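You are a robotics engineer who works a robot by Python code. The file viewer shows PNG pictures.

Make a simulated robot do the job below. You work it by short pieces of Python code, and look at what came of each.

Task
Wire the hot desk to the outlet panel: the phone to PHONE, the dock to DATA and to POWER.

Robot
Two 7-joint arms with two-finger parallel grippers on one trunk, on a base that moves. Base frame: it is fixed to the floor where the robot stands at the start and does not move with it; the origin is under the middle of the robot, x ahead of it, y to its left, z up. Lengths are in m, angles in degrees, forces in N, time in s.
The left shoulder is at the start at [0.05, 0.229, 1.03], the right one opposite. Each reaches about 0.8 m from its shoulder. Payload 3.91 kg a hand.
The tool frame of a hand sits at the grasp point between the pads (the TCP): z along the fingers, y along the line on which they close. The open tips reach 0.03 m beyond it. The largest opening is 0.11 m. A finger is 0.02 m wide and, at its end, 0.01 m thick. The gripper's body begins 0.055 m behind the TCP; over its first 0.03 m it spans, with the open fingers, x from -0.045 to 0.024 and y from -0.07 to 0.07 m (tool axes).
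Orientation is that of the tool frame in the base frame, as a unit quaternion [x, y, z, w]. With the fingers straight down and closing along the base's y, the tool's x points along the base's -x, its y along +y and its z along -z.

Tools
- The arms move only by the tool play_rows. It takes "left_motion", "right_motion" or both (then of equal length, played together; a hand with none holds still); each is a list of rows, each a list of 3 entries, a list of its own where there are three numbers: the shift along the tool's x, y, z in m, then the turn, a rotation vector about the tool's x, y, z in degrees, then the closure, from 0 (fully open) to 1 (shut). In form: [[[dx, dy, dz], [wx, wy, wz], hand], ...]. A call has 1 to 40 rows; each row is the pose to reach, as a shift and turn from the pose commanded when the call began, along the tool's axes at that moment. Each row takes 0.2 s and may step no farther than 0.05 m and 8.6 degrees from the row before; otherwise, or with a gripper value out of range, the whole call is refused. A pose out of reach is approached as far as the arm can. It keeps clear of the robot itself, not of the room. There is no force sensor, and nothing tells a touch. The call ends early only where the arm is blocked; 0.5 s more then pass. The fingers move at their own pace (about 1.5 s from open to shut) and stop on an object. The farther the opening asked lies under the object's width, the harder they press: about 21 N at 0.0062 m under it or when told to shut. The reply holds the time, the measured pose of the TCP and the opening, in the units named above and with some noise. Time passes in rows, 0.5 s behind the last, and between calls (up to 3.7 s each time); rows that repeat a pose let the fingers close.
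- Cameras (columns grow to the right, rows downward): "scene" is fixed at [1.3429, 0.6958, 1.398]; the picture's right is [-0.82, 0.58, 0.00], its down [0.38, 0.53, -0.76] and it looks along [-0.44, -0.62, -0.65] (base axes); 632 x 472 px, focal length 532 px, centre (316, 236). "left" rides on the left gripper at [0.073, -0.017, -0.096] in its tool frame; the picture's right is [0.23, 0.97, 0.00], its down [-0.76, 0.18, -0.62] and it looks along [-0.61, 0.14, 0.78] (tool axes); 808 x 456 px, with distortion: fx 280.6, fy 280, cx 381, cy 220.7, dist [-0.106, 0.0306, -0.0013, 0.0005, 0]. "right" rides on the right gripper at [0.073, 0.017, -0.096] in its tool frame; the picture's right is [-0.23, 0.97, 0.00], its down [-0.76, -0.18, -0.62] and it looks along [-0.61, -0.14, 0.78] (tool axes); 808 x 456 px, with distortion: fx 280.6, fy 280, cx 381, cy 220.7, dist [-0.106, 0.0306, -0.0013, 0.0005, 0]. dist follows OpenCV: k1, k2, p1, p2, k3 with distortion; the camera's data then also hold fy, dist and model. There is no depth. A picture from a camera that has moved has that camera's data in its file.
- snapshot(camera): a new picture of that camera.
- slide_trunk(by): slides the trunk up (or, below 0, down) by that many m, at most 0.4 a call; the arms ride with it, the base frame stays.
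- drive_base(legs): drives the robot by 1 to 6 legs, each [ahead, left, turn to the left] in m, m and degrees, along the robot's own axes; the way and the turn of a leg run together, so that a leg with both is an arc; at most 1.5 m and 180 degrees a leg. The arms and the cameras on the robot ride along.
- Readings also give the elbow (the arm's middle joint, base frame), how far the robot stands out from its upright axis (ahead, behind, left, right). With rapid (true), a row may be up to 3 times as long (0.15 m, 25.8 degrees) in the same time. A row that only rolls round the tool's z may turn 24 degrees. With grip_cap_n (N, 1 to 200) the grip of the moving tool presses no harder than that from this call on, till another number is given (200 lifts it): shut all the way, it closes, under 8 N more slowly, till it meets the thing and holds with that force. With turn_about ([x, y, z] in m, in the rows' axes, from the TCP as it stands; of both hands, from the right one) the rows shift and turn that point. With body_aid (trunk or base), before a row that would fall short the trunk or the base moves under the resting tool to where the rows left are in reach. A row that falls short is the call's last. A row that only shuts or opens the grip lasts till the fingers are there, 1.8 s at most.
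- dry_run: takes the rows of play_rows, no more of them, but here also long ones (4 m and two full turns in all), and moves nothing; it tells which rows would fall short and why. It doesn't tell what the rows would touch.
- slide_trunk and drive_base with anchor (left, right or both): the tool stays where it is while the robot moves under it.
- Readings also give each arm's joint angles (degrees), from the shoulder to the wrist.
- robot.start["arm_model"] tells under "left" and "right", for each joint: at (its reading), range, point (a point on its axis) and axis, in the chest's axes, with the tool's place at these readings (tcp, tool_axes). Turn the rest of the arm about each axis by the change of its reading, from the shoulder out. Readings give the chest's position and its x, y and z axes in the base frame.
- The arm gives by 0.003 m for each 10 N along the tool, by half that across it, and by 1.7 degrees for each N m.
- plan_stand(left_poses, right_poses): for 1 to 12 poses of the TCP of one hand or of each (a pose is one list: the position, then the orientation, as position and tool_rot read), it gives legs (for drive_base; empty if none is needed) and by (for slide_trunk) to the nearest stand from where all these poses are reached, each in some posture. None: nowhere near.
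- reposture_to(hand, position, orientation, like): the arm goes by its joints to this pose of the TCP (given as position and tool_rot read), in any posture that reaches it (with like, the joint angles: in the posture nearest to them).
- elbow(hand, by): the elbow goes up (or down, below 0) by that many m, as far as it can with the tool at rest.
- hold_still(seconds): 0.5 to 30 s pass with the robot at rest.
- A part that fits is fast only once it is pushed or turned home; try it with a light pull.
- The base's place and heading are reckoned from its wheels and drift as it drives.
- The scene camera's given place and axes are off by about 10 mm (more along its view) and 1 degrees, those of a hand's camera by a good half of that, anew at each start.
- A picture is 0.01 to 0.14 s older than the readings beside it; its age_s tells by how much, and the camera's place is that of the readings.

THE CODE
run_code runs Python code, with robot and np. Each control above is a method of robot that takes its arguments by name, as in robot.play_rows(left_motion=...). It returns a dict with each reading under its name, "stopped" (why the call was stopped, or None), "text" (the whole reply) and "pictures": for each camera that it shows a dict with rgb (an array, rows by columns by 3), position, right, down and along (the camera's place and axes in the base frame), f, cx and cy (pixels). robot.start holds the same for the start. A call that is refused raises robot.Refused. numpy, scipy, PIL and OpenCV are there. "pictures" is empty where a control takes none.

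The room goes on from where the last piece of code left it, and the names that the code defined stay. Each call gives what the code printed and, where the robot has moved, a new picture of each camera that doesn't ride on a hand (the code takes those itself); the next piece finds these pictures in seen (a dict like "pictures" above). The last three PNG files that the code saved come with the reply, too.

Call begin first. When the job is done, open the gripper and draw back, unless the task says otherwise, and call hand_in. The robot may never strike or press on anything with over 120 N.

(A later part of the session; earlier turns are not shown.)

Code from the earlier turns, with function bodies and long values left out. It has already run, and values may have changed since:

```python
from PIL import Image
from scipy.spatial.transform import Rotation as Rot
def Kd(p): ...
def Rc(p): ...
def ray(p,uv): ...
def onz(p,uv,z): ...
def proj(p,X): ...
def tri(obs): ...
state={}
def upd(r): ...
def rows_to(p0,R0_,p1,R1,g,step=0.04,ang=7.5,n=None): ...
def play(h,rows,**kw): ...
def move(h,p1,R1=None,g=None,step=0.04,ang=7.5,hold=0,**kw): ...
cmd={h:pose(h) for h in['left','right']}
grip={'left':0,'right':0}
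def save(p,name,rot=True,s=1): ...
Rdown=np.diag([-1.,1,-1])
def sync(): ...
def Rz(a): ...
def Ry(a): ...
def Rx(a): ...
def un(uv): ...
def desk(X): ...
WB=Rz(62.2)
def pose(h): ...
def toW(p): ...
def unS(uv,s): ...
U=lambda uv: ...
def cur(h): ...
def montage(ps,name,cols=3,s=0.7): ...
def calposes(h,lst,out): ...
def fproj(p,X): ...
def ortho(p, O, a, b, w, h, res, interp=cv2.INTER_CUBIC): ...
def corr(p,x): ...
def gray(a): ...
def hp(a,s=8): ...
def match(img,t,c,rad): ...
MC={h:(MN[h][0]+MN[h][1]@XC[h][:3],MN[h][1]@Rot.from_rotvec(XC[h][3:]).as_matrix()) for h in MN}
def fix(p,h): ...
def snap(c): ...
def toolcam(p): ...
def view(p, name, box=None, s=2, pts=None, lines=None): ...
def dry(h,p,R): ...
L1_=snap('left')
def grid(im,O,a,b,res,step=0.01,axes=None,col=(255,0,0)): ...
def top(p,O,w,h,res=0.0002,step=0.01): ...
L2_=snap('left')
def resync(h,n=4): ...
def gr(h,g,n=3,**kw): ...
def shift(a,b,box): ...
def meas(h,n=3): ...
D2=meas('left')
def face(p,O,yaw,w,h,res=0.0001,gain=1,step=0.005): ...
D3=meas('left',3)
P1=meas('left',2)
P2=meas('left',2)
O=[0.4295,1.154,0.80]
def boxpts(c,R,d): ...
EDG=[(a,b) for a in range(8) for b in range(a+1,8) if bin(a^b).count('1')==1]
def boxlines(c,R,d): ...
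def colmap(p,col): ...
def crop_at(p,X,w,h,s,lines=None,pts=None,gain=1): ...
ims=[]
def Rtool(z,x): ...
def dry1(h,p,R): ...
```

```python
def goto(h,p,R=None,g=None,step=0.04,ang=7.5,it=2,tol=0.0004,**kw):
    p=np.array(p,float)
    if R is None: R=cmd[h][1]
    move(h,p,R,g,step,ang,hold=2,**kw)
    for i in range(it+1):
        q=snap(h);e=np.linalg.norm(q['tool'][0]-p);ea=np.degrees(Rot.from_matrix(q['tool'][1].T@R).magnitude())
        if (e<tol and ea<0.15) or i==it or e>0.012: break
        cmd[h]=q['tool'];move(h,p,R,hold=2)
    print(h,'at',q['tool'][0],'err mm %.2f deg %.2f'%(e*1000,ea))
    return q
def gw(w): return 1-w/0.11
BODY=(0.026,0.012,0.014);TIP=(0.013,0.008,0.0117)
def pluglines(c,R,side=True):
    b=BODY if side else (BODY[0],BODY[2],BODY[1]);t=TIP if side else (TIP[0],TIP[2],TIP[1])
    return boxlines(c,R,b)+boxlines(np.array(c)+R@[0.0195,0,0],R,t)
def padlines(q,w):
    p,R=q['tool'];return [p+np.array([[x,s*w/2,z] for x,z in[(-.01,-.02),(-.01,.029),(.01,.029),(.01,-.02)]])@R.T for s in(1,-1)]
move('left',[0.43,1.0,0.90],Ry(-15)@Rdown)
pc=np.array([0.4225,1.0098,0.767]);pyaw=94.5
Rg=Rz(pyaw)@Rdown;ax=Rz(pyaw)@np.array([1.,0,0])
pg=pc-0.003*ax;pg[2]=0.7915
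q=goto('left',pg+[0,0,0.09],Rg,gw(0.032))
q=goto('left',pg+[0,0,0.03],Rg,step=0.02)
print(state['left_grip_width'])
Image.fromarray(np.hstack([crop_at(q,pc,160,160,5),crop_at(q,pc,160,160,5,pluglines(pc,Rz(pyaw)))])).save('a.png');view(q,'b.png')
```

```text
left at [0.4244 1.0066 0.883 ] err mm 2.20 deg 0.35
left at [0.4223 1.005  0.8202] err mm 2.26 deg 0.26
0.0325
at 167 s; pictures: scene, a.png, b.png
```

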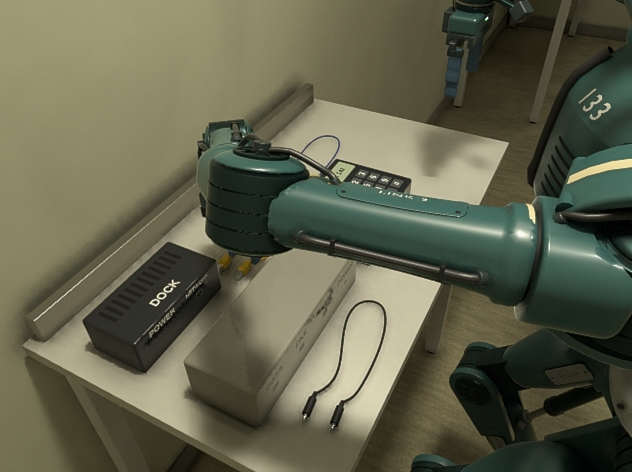

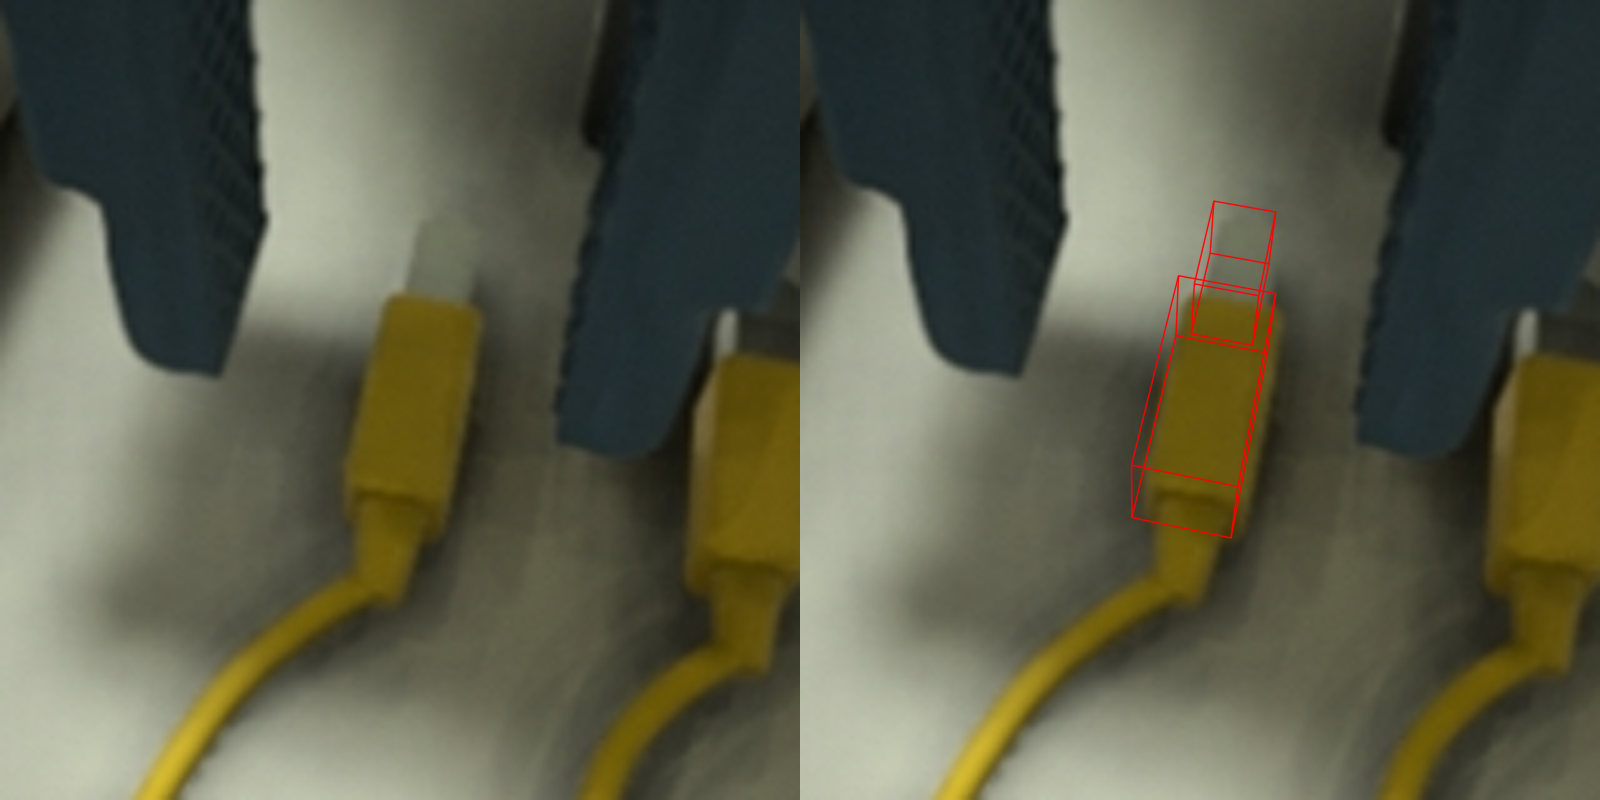

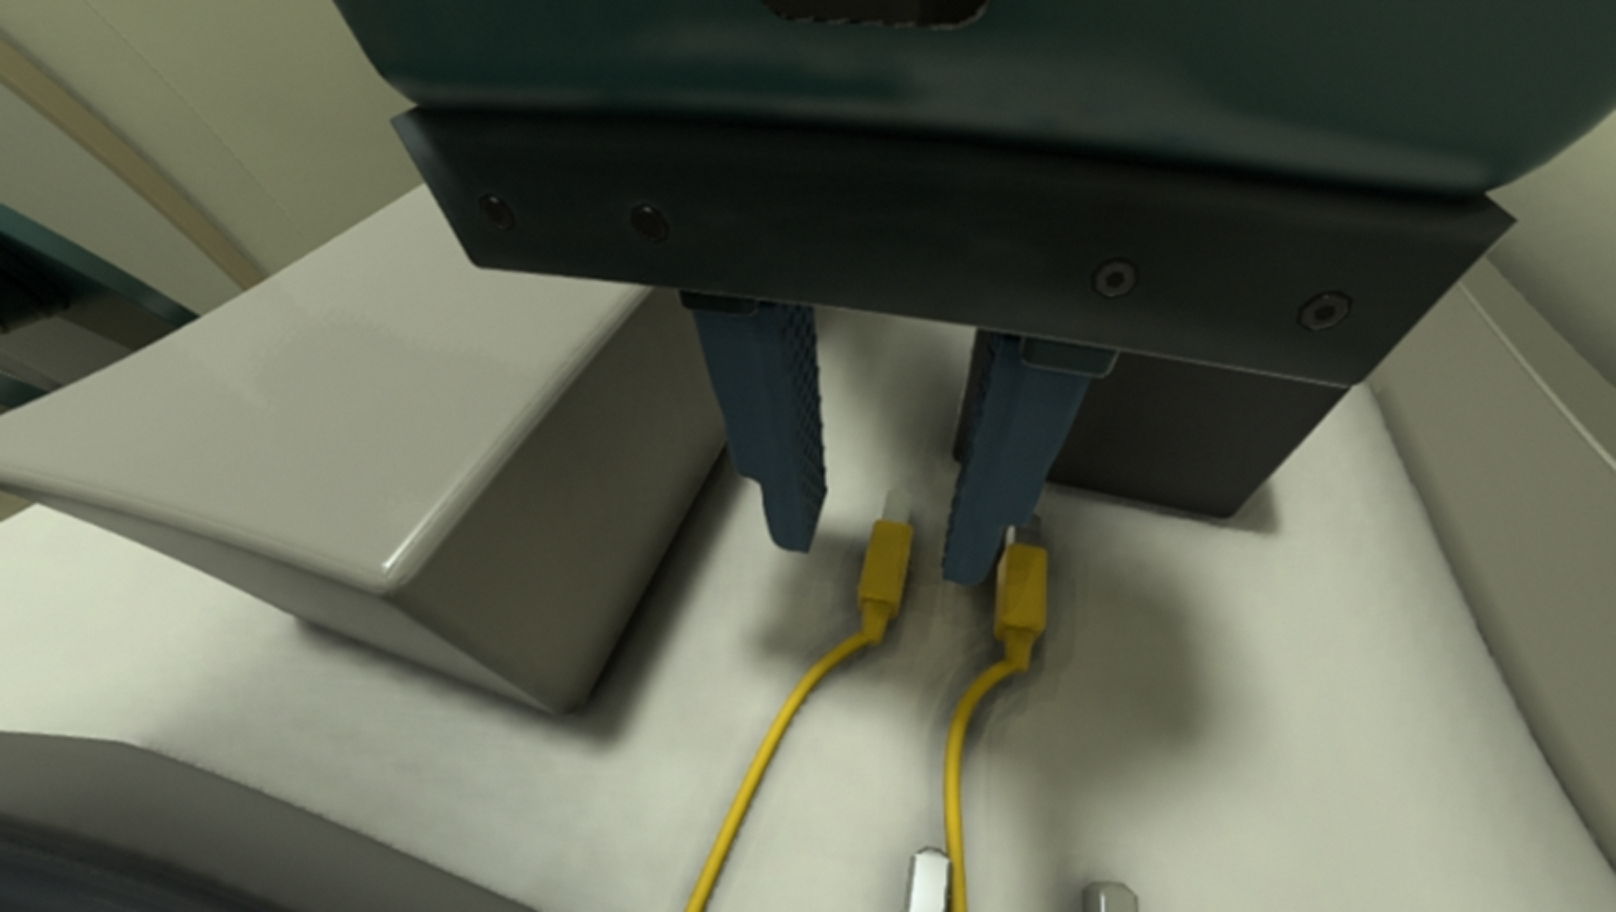

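```python
q0=q
for i in range(8):
    r=play('left',[[[0,0,0],[0,0,0],grip['left']]]*2)
    qq=snap('left')
    print(qq['tool'][0],pose('left')[0],shift(q0,qq,(807-470,455-330,807-415,455-250)),WB@state['chest position'])
print(cmd['left'][0])
```

```text
[0.4224 1.005  0.8204] [0.4223 1.007  0.8213] (array([-0.0067,  0.7733], dtype=float32), 0.791) [-0.1292  0.9169  1.1101]
[0.4224 1.0049 0.8204] [0.4223 1.007  0.8213] (array([0.1384, 0.0845], dtype=float32), 0.945) [-0.1292  0.9169  1.1101]
[0.4224 1.005  0.8204] [0.4223 1.0071 0.8212] (array([0.074 , 0.0622], dtype=float32), 0.962) [-0.1292  0.9169  1.1101]
[0.4224 1.005  0.8204] [0.4223 1.0071 0.8212] (array([0.0145, 0.1935], dtype=float32), 0.969) [-0.1292  0.9169  1.1101]
[0.4224 1.005  0.8204] [0.4223 1.0071 0.8212] (array([0.1312, 0.0801], dtype=float32), 0.949) [-0.1292  0.9169  1.1101]
[0.4224 1.005  0.8204] [0.4223 1.0071 0.8212] (array([0.0621, 0.4126], dtype=float32), 0.88) [-0.1292  0.9169  1.1101]
[0.4224 1.005  0.8204] [0.4223 1.0071 0.8212] (array([0.1988, 1.002 ], dtype=float32), 0.672) [-0.1292  0.9169  1.1101]
[0.4224 1.005  0.8204] [0.4223 1.0071 0.8212] (array([0.2471, 0.4358], dtype=float32), 0.771) [-0.1292  0.9169  1.1101]
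[0.4227 1.0068 0.8215]
at 171 s; pictures: scene
```

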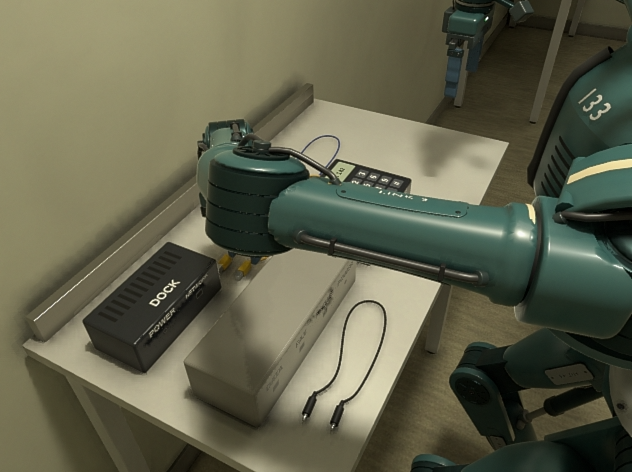

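```python
hist={'left':[],'right':[]}
def setpose(q,p,R):
    q=dict(q);h=q['hand'];q['tool']=(np.array(p),R);q['position']=p+R@MC[h][0];q['right'],q['down'],q['along']=(R@MC[h][1]).T;return q
def look(h,n=2,k=4):
    qs=[snap(h) for i in range(n)];q=qs[-1]
    q['rgb']=np.round(np.mean([a['rgb'].astype(float) for a in qs],0)).astype(np.uint8)
    pc_,Rc0=cmd[h];pr,Rr=pose(h)
    dp=(q['tool'][0]+pr)/2-pc_
    dw=Rot.from_matrix(q['tool'][1]@Rc0.T).as_rotvec()
    if hist[h] and np.allclose(hist[h][-1][2],pc_,atol=1e-6) and np.allclose(hist[h][-1][0],dp,atol=2e-4): hist[h].pop()
    hist[h].append((dp,dw,pc_.copy(),Rc0.copy()))
    use=[e for e in hist[h][-k:] if np.linalg.norm(e[2]-pc_)<0.07 and Rot.from_matrix(e[3].T@Rc0).magnitude()<0.2]
    mp=np.mean([e[0] for e in use],0)
    out=setpose(q,pc_+mp,q['tool'][1]);out['raw']=q['tool'];out['cmd']=(pc_.copy(),Rc0.copy())
    print(h,'cmd',pc_,'resid mm',np.round(dp*1000,1),'avg',np.round(mp*1000,1),len(use),'rot',np.round(np.degrees(dw),2))
    return out
def tooltop(q,z,x0=0.0,w=0.05,h=0.08,res=0.0001,gain=1.3):
    # plane z=const in the tool frame; picture up = -x(tool), right = -y(tool)
    t=toolcam(q);O=np.array([x0,0,z]);a=np.array([0,-1.,0]);b=np.array([1.,0,0])
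    im=np.clip(ortho(t,O,a,b,w,h,res)*float(gain),0,255).astype(np.uint8)
    return grid(im,O,a,b,res,0.005)
qa=look('left')
move('left',cmd['left'][0]+[0.001,-0.001,-0.015],hold=2);qb=look('left')
move('left',cmd['left'][0]+[0,0,-0.008],hold=2);qc=look('left')
Image.fromarray(np.hstack([tooltop(q,q['tool'][0][2]-0.774) for q in(qa,qb,qc)])).save('a.png')
```

```text
left cmd [0.4227 1.0068 0.8215] resid mm [-0.4 -0.8 -0.7] avg [-0.4 -0.8 -0.7] 1 rot [ 0.05 -0.26 -0.09]
left cmd [0.4237 1.0058 0.8065] resid mm [-0.3 -2.1 -0.2] avg [-0.4 -1.4 -0.4] 2 rot [ 0.11 -0.22 -0.04]
left cmd [0.4237 1.0058 0.7985] resid mm [-0.1 -2.1 -0.2] avg [-0.3 -1.6 -0.4] 3 rot [ 0.   -0.17 -0.05]
at 172 s; pictures: scene, a.png
```

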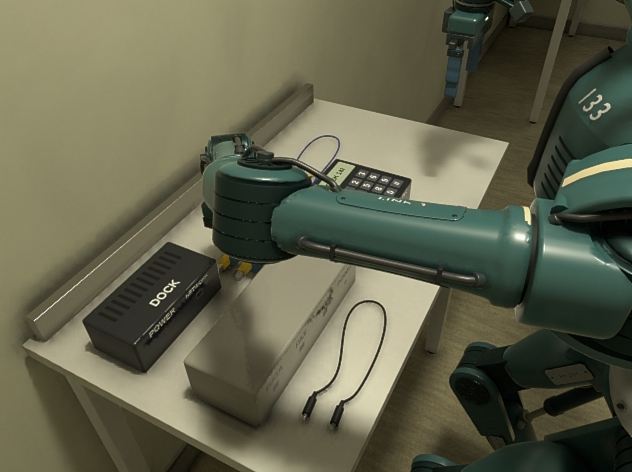

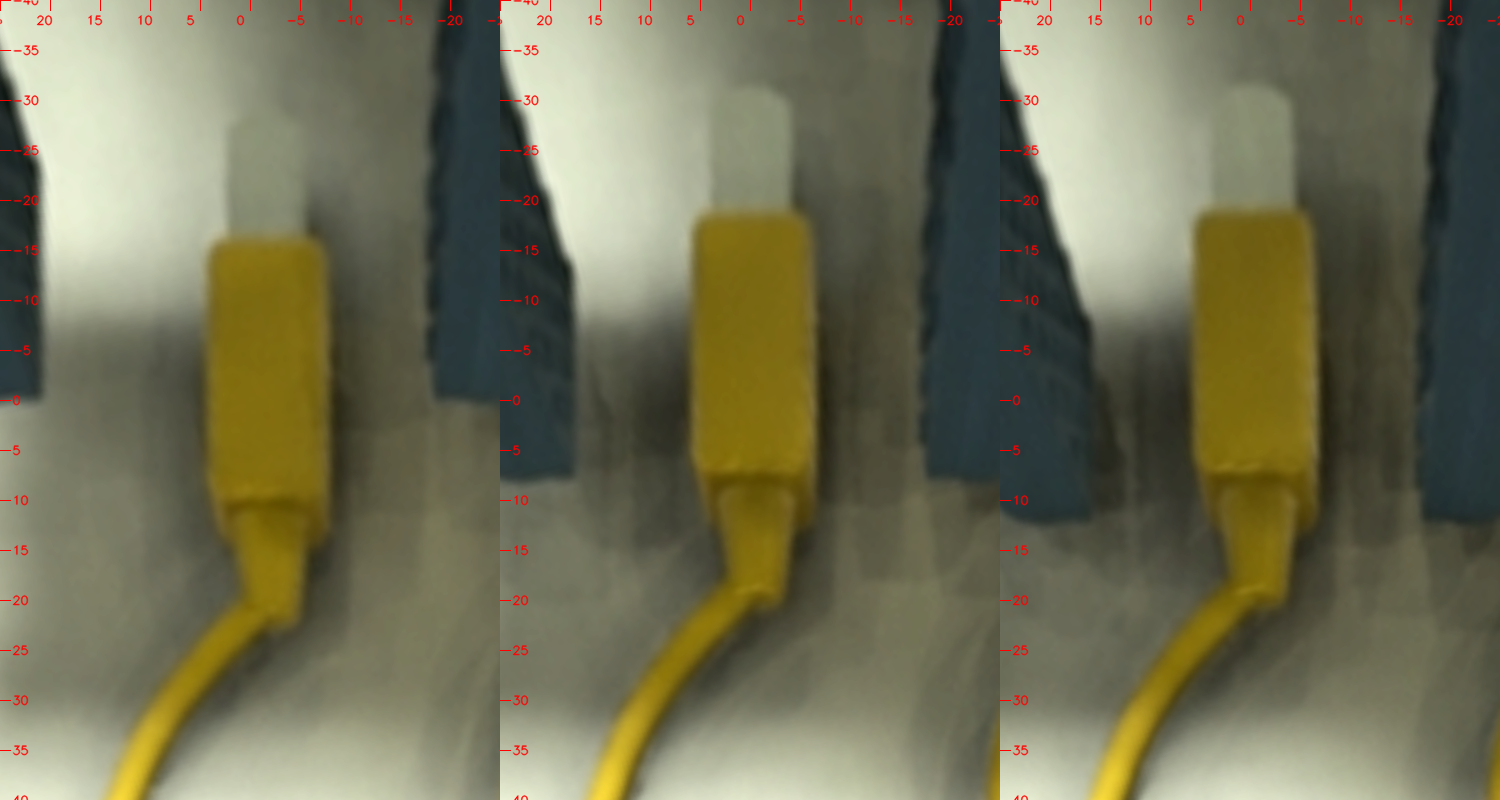

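```python
move('left',cmd['left'][0]+0.002*ax+[0.0003,0,-0.0062],step=0.004,hold=2);qa=look('left')
gr('left',1,3,grip_cap_n=200)
qb=look('left')
move('left',cmd['left'][0]+[0,0,0.05],step=0.012,hold=2);qc=look('left')
zt=qa['tool'][0][2]-0.774
Image.fromarray(np.hstack([tooltop(q,zt) for q in(qa,qb,qc)])).save('a.png');view(qc,'b.png');print(zt,state['left_grip_width'])
```

```text
left cmd [0.4239 1.0078 0.7923] resid mm [-0.8 -2.1 -0.1] avg [-0.4 -1.8 -0.3] 4 rot [ 0.25 -0.1  -0.08]
width 0.0109
left cmd [0.4239 1.0078 0.7923] resid mm [-0.8 -1.8  0.1] avg [-0.5 -2.  -0.1] 4 rot [ 0.24 -0.1  -0.08]
left cmd [0.4239 1.0078 0.8423] resid mm [ 0.7 -1.4  0.7] avg [-0.3 -1.9  0.1] 4 rot [ 0.14 -0.2  -0.08]
0.01801734161802737 0.0109
at 176 s; pictures: scene, a.png, b.png
```

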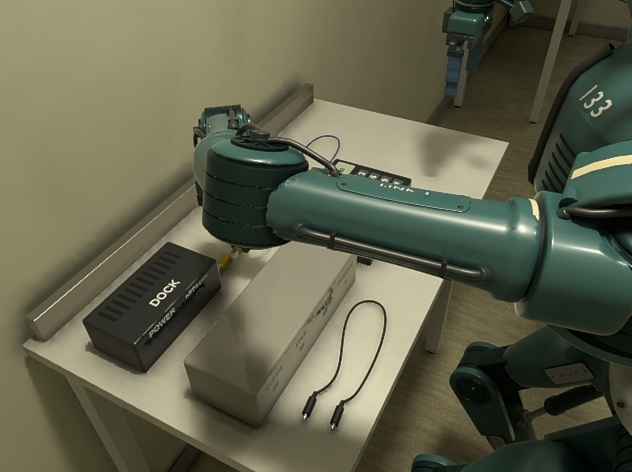

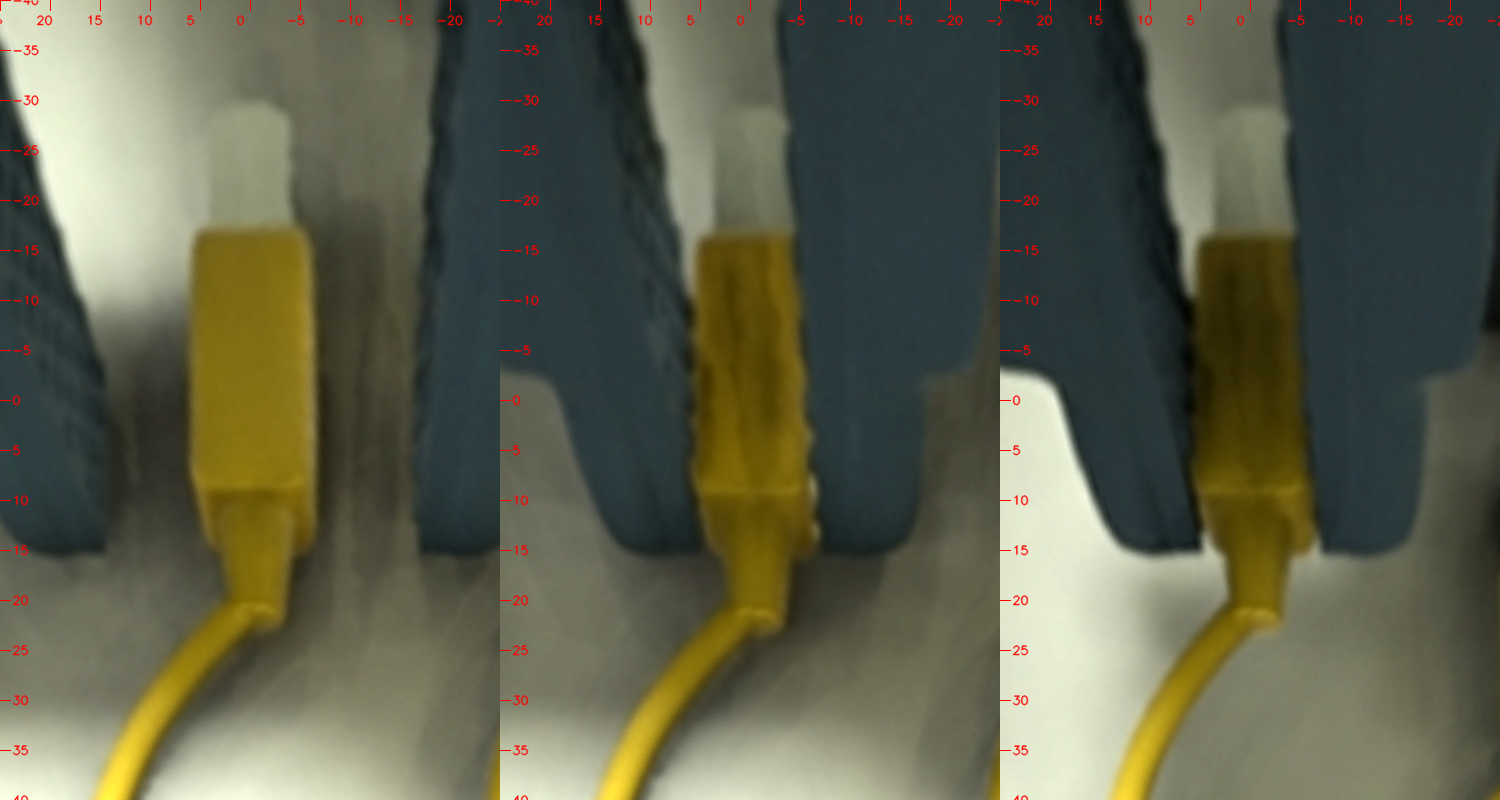

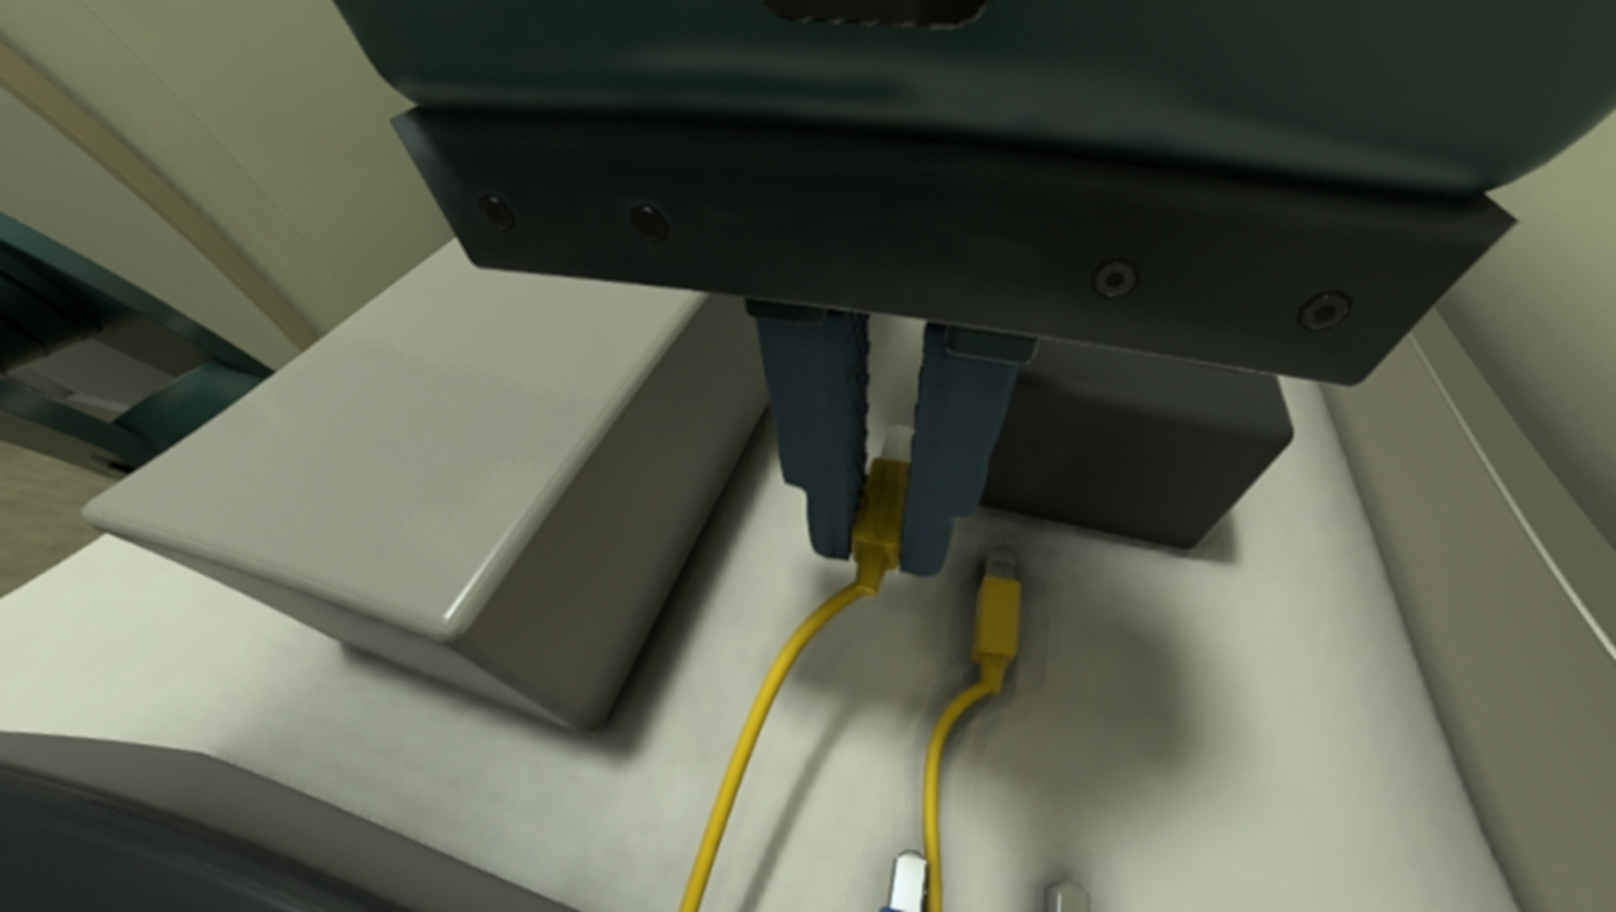

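```python
RRup=Rtool([0,1,0],[0,0,1]);RRrob=Rtool([0,1,0],[-1,0,0]);RRwall=Rtool([0,1,0],[1,0,0])
move('right',[0.36,0.66,1.04],RRrob,gw(0.03))
move('right',[0.40,0.74,1.0],RRup,hold=2)
print(state['right_joint angles'],state['right_elbow'])
ra=look('right',1)
move('left',[0.42,0.99,0.95],step=0.02,hold=2);qa=look('left',1)
rb=look('right',1)
view(rb,'a.png');view(qa,'b.png')
```

```text
[61.2, 49.1, -63.8, 73.4, -17.9, 69.7, -91.9] [0.4635, 0.1175, 1.0137]
right cmd [0.4  0.74 1.  ] resid mm [ 0.8 -0.1 -1.5] avg [ 0.8 -0.1 -1.5] 1 rot [ 0.04  0.13 -0.01]
left cmd [0.42 0.99 0.95] resid mm [-0.4 -1.2 -1.2] avg [-0.4 -1.2 -1.2] 1 rot [ 0.25 -0.19 -0.13]
right cmd [0.4  0.74 1.  ] resid mm [ 0.8 -0.3 -1.7] avg [ 0.8 -0.2 -1.6] 2 rot [ 0.04  0.   -0.03]
at 183 s; pictures: scene, a.png, b.png
```

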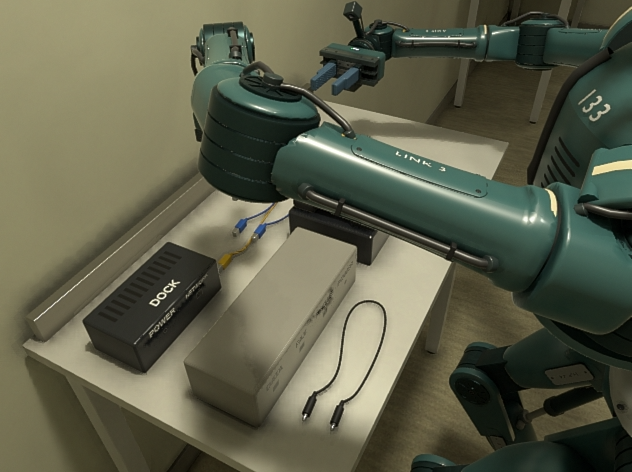

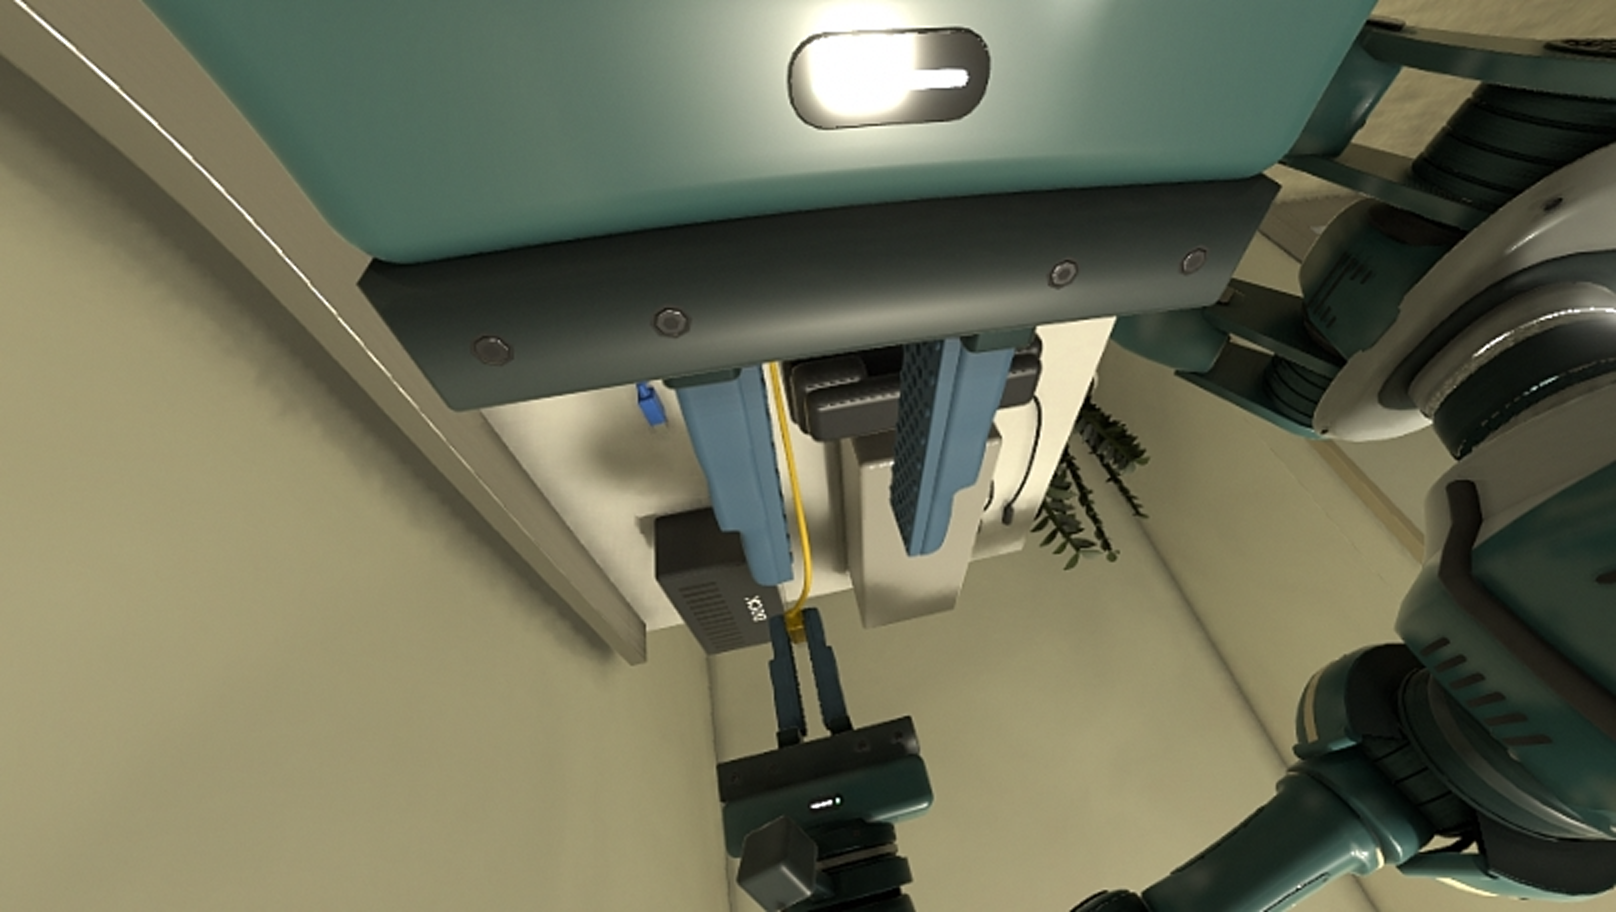

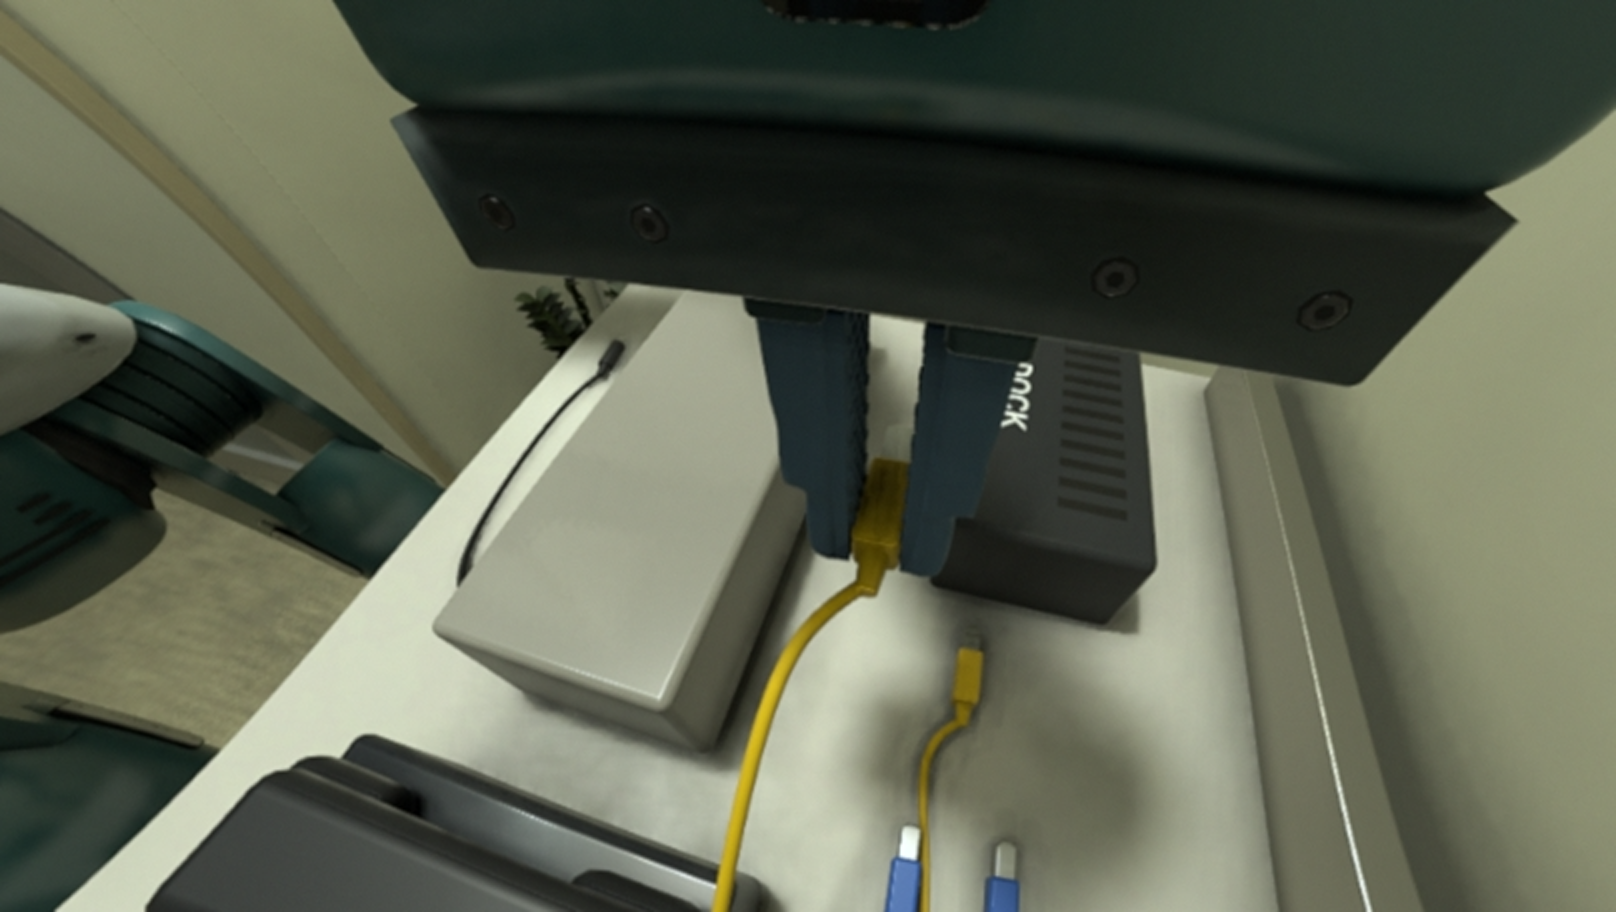

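```python
move('right',[0.38,0.66,1.10],RRrob)
move('right',[0.34,0.72,1.12],Rz(-30)@Rdown,hold=1)
print(state['right_joint angles'])
RH=Rz(-30)@Ry(-90)@Rdown;print(RH)
t=dry1('left',[0.41,0.97,0.98],Rz(20)@Ry(-30)@Rdown);print(t)
move('left',[0.42,0.97,0.98],Rz(20)@Ry(-30)@Rdown,step=0.02,ang=5,hold=2);qa=look('left',1)
print(dry1('left',[0.40,0.96,1.0],RH))
print(state['left_joint angles'],state['left_elbow'])
rb=look('right',1)
view(rb,'a.png');view(qa,'b.png')
```

```text
[109.6, 38.9, -82.0, 88.1, -74.5, 110.3, -96.8]
[[-0.     0.5    0.866]
 [ 0.     0.866 -0.5  ]
 [-1.     0.    -0.   ]]
every row is in reach
left cmd [0.42 0.97 0.98] resid mm [-0.9 -2.3 -1.6] avg [-0.9 -2.3 -1.6] 1 rot [ 0.16 -0.27  0.07]
every row is in reach
[113.5, 12.7, -114.8, 89.7, 82.5, -74.0, 97.6] [1.1556, 0.3755, 1.225]
right cmd [0.34 0.72 1.12] resid mm [ 1.7 -0.4 -0.1] avg [ 1.7 -0.4 -0.1] 1 rot [ 0.14 -0.06 -0.17]
at 193 s; pictures: scene, a.png, b.png
```

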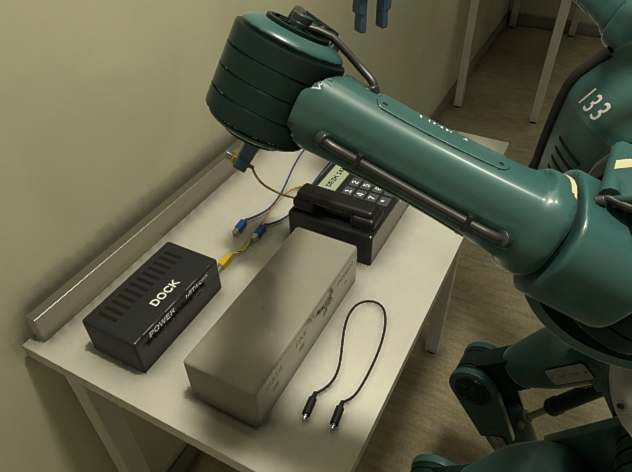

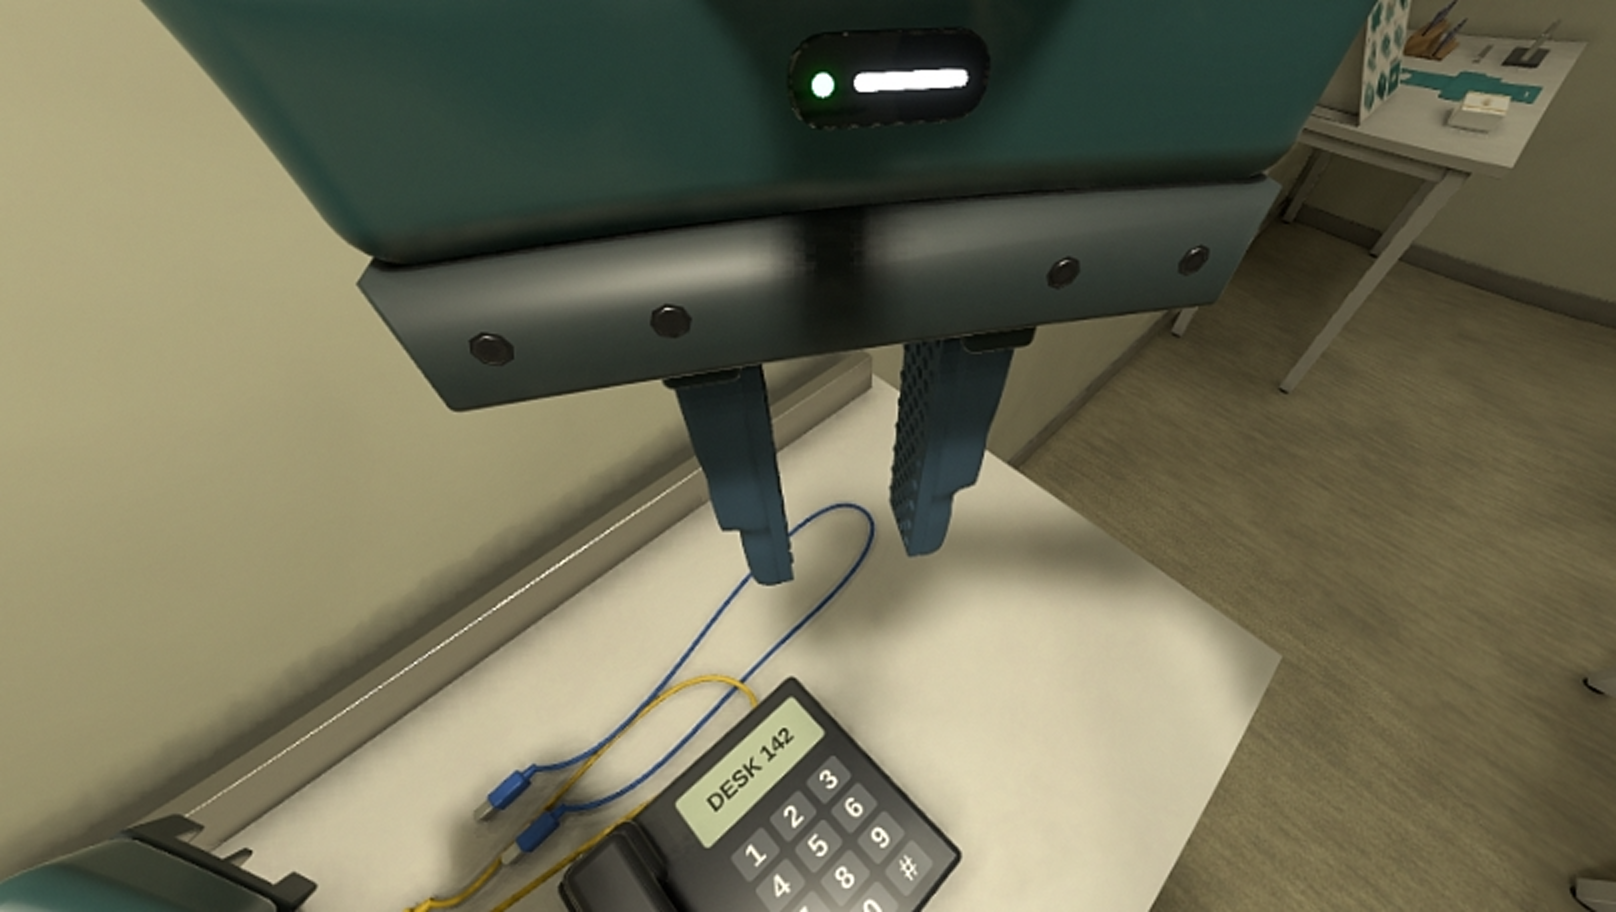

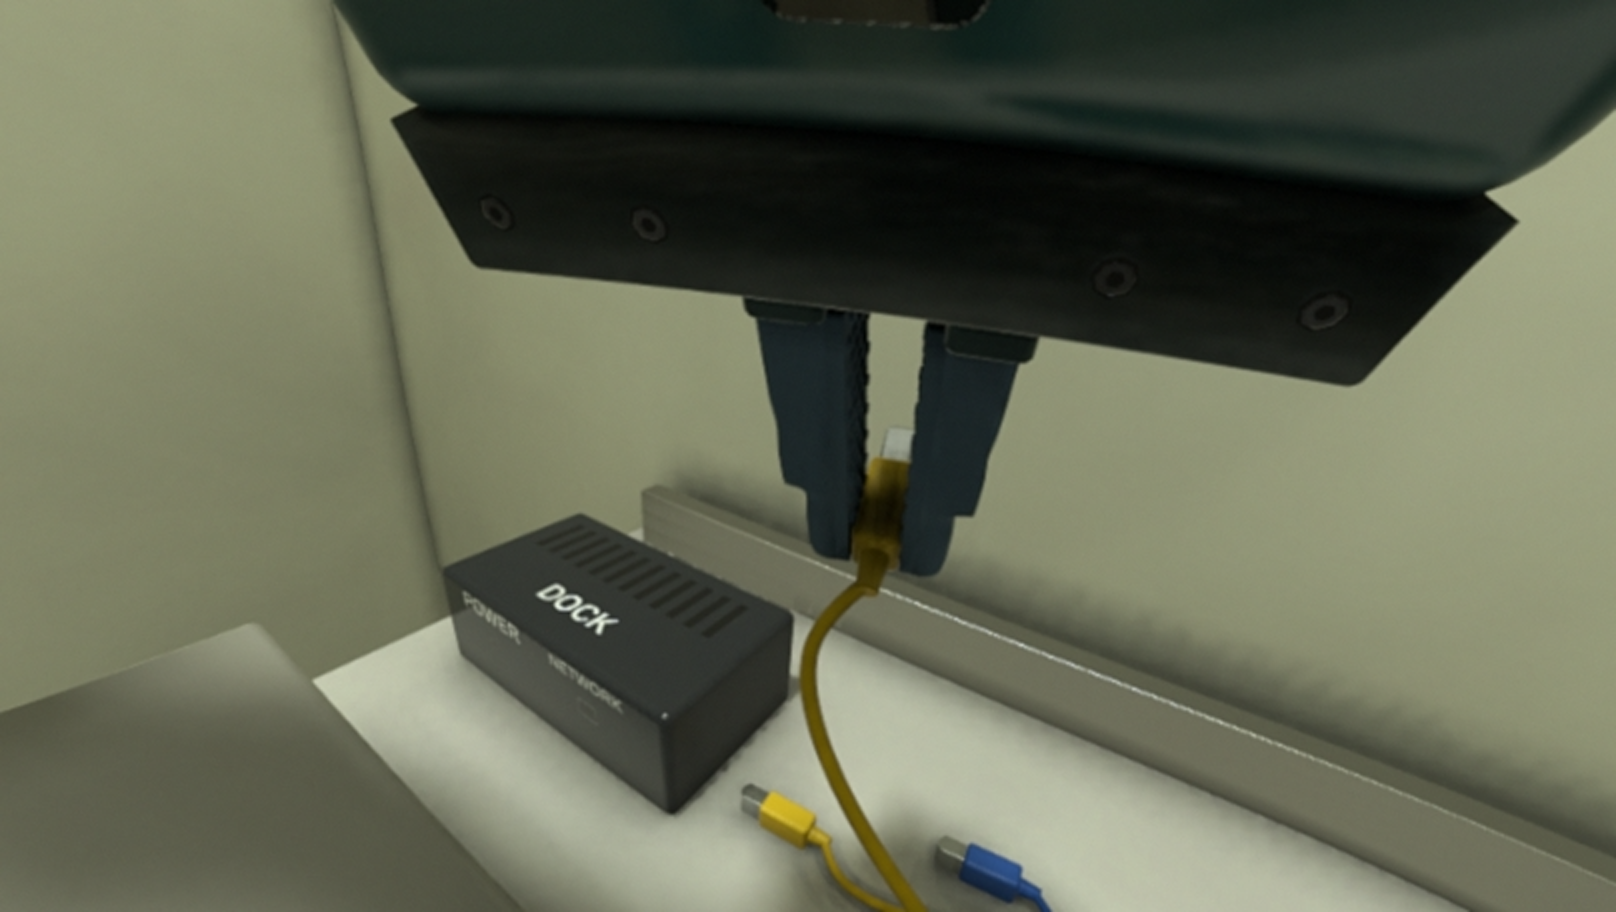

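```python
PH=np.array([0.385,0.955,0.99])
move('left',PH,RH,step=0.02,ang=5,hold=2);qa=look('left',1)
print(state['left_joint angles'],state['left_elbow'])
RR1=Rz(-210)@Rdown;RR2=Rz(-120)@Rdown
move('right',[0.34,0.74,1.13],RR2);move('right',[0.34,0.76,1.13],RR1)
tipc=PH+RH@np.array([-0.0295,0,0.025]);print('tip end',tipc)
print(dry1('right',tipc+[0,0,0.09],RR1))
move('right',tipc+[0,0,0.09],RR1,step=0.025,hold=2);rb=look('right',1);qa=look('left',1)
print(state['right_joint angles'],state['right_elbow'])
view(rb,'a.png');view(qa,'b.png')
```

```text
left cmd [0.385 0.955 0.99 ] resid mm [-0.1 -3.8 -2.7] avg [-0.1 -3.8 -2.7] 1 rot [ 0.32 -0.18 -0.03]
[99.3, 33.9, -125.3, 120.5, -27.2, -61.5, 124.0] [1.2409, 0.4443, 1.14]
tip end [0.4067 0.9425 1.0195]
every row is in reach
right cmd [0.4067 0.9425 1.1095] resid mm [ 1.4 -1.7 -0.1] avg [ 1.4 -1.7 -0.1] 1 rot [0.3  0.18 0.01]
left cmd [0.385 0.955 0.99 ] resid mm [-0.1 -4.2 -2.6] avg [-0.1 -4.  -2.7] 2 rot [ 0.33 -0.11 -0.01]
[118.8, -5.8, -109.1, 43.3, -54.6, 96.9, 76.4] [0.7413, 0.1759, 1.2529]
at 204 s; pictures: scene, a.png, b.png
```

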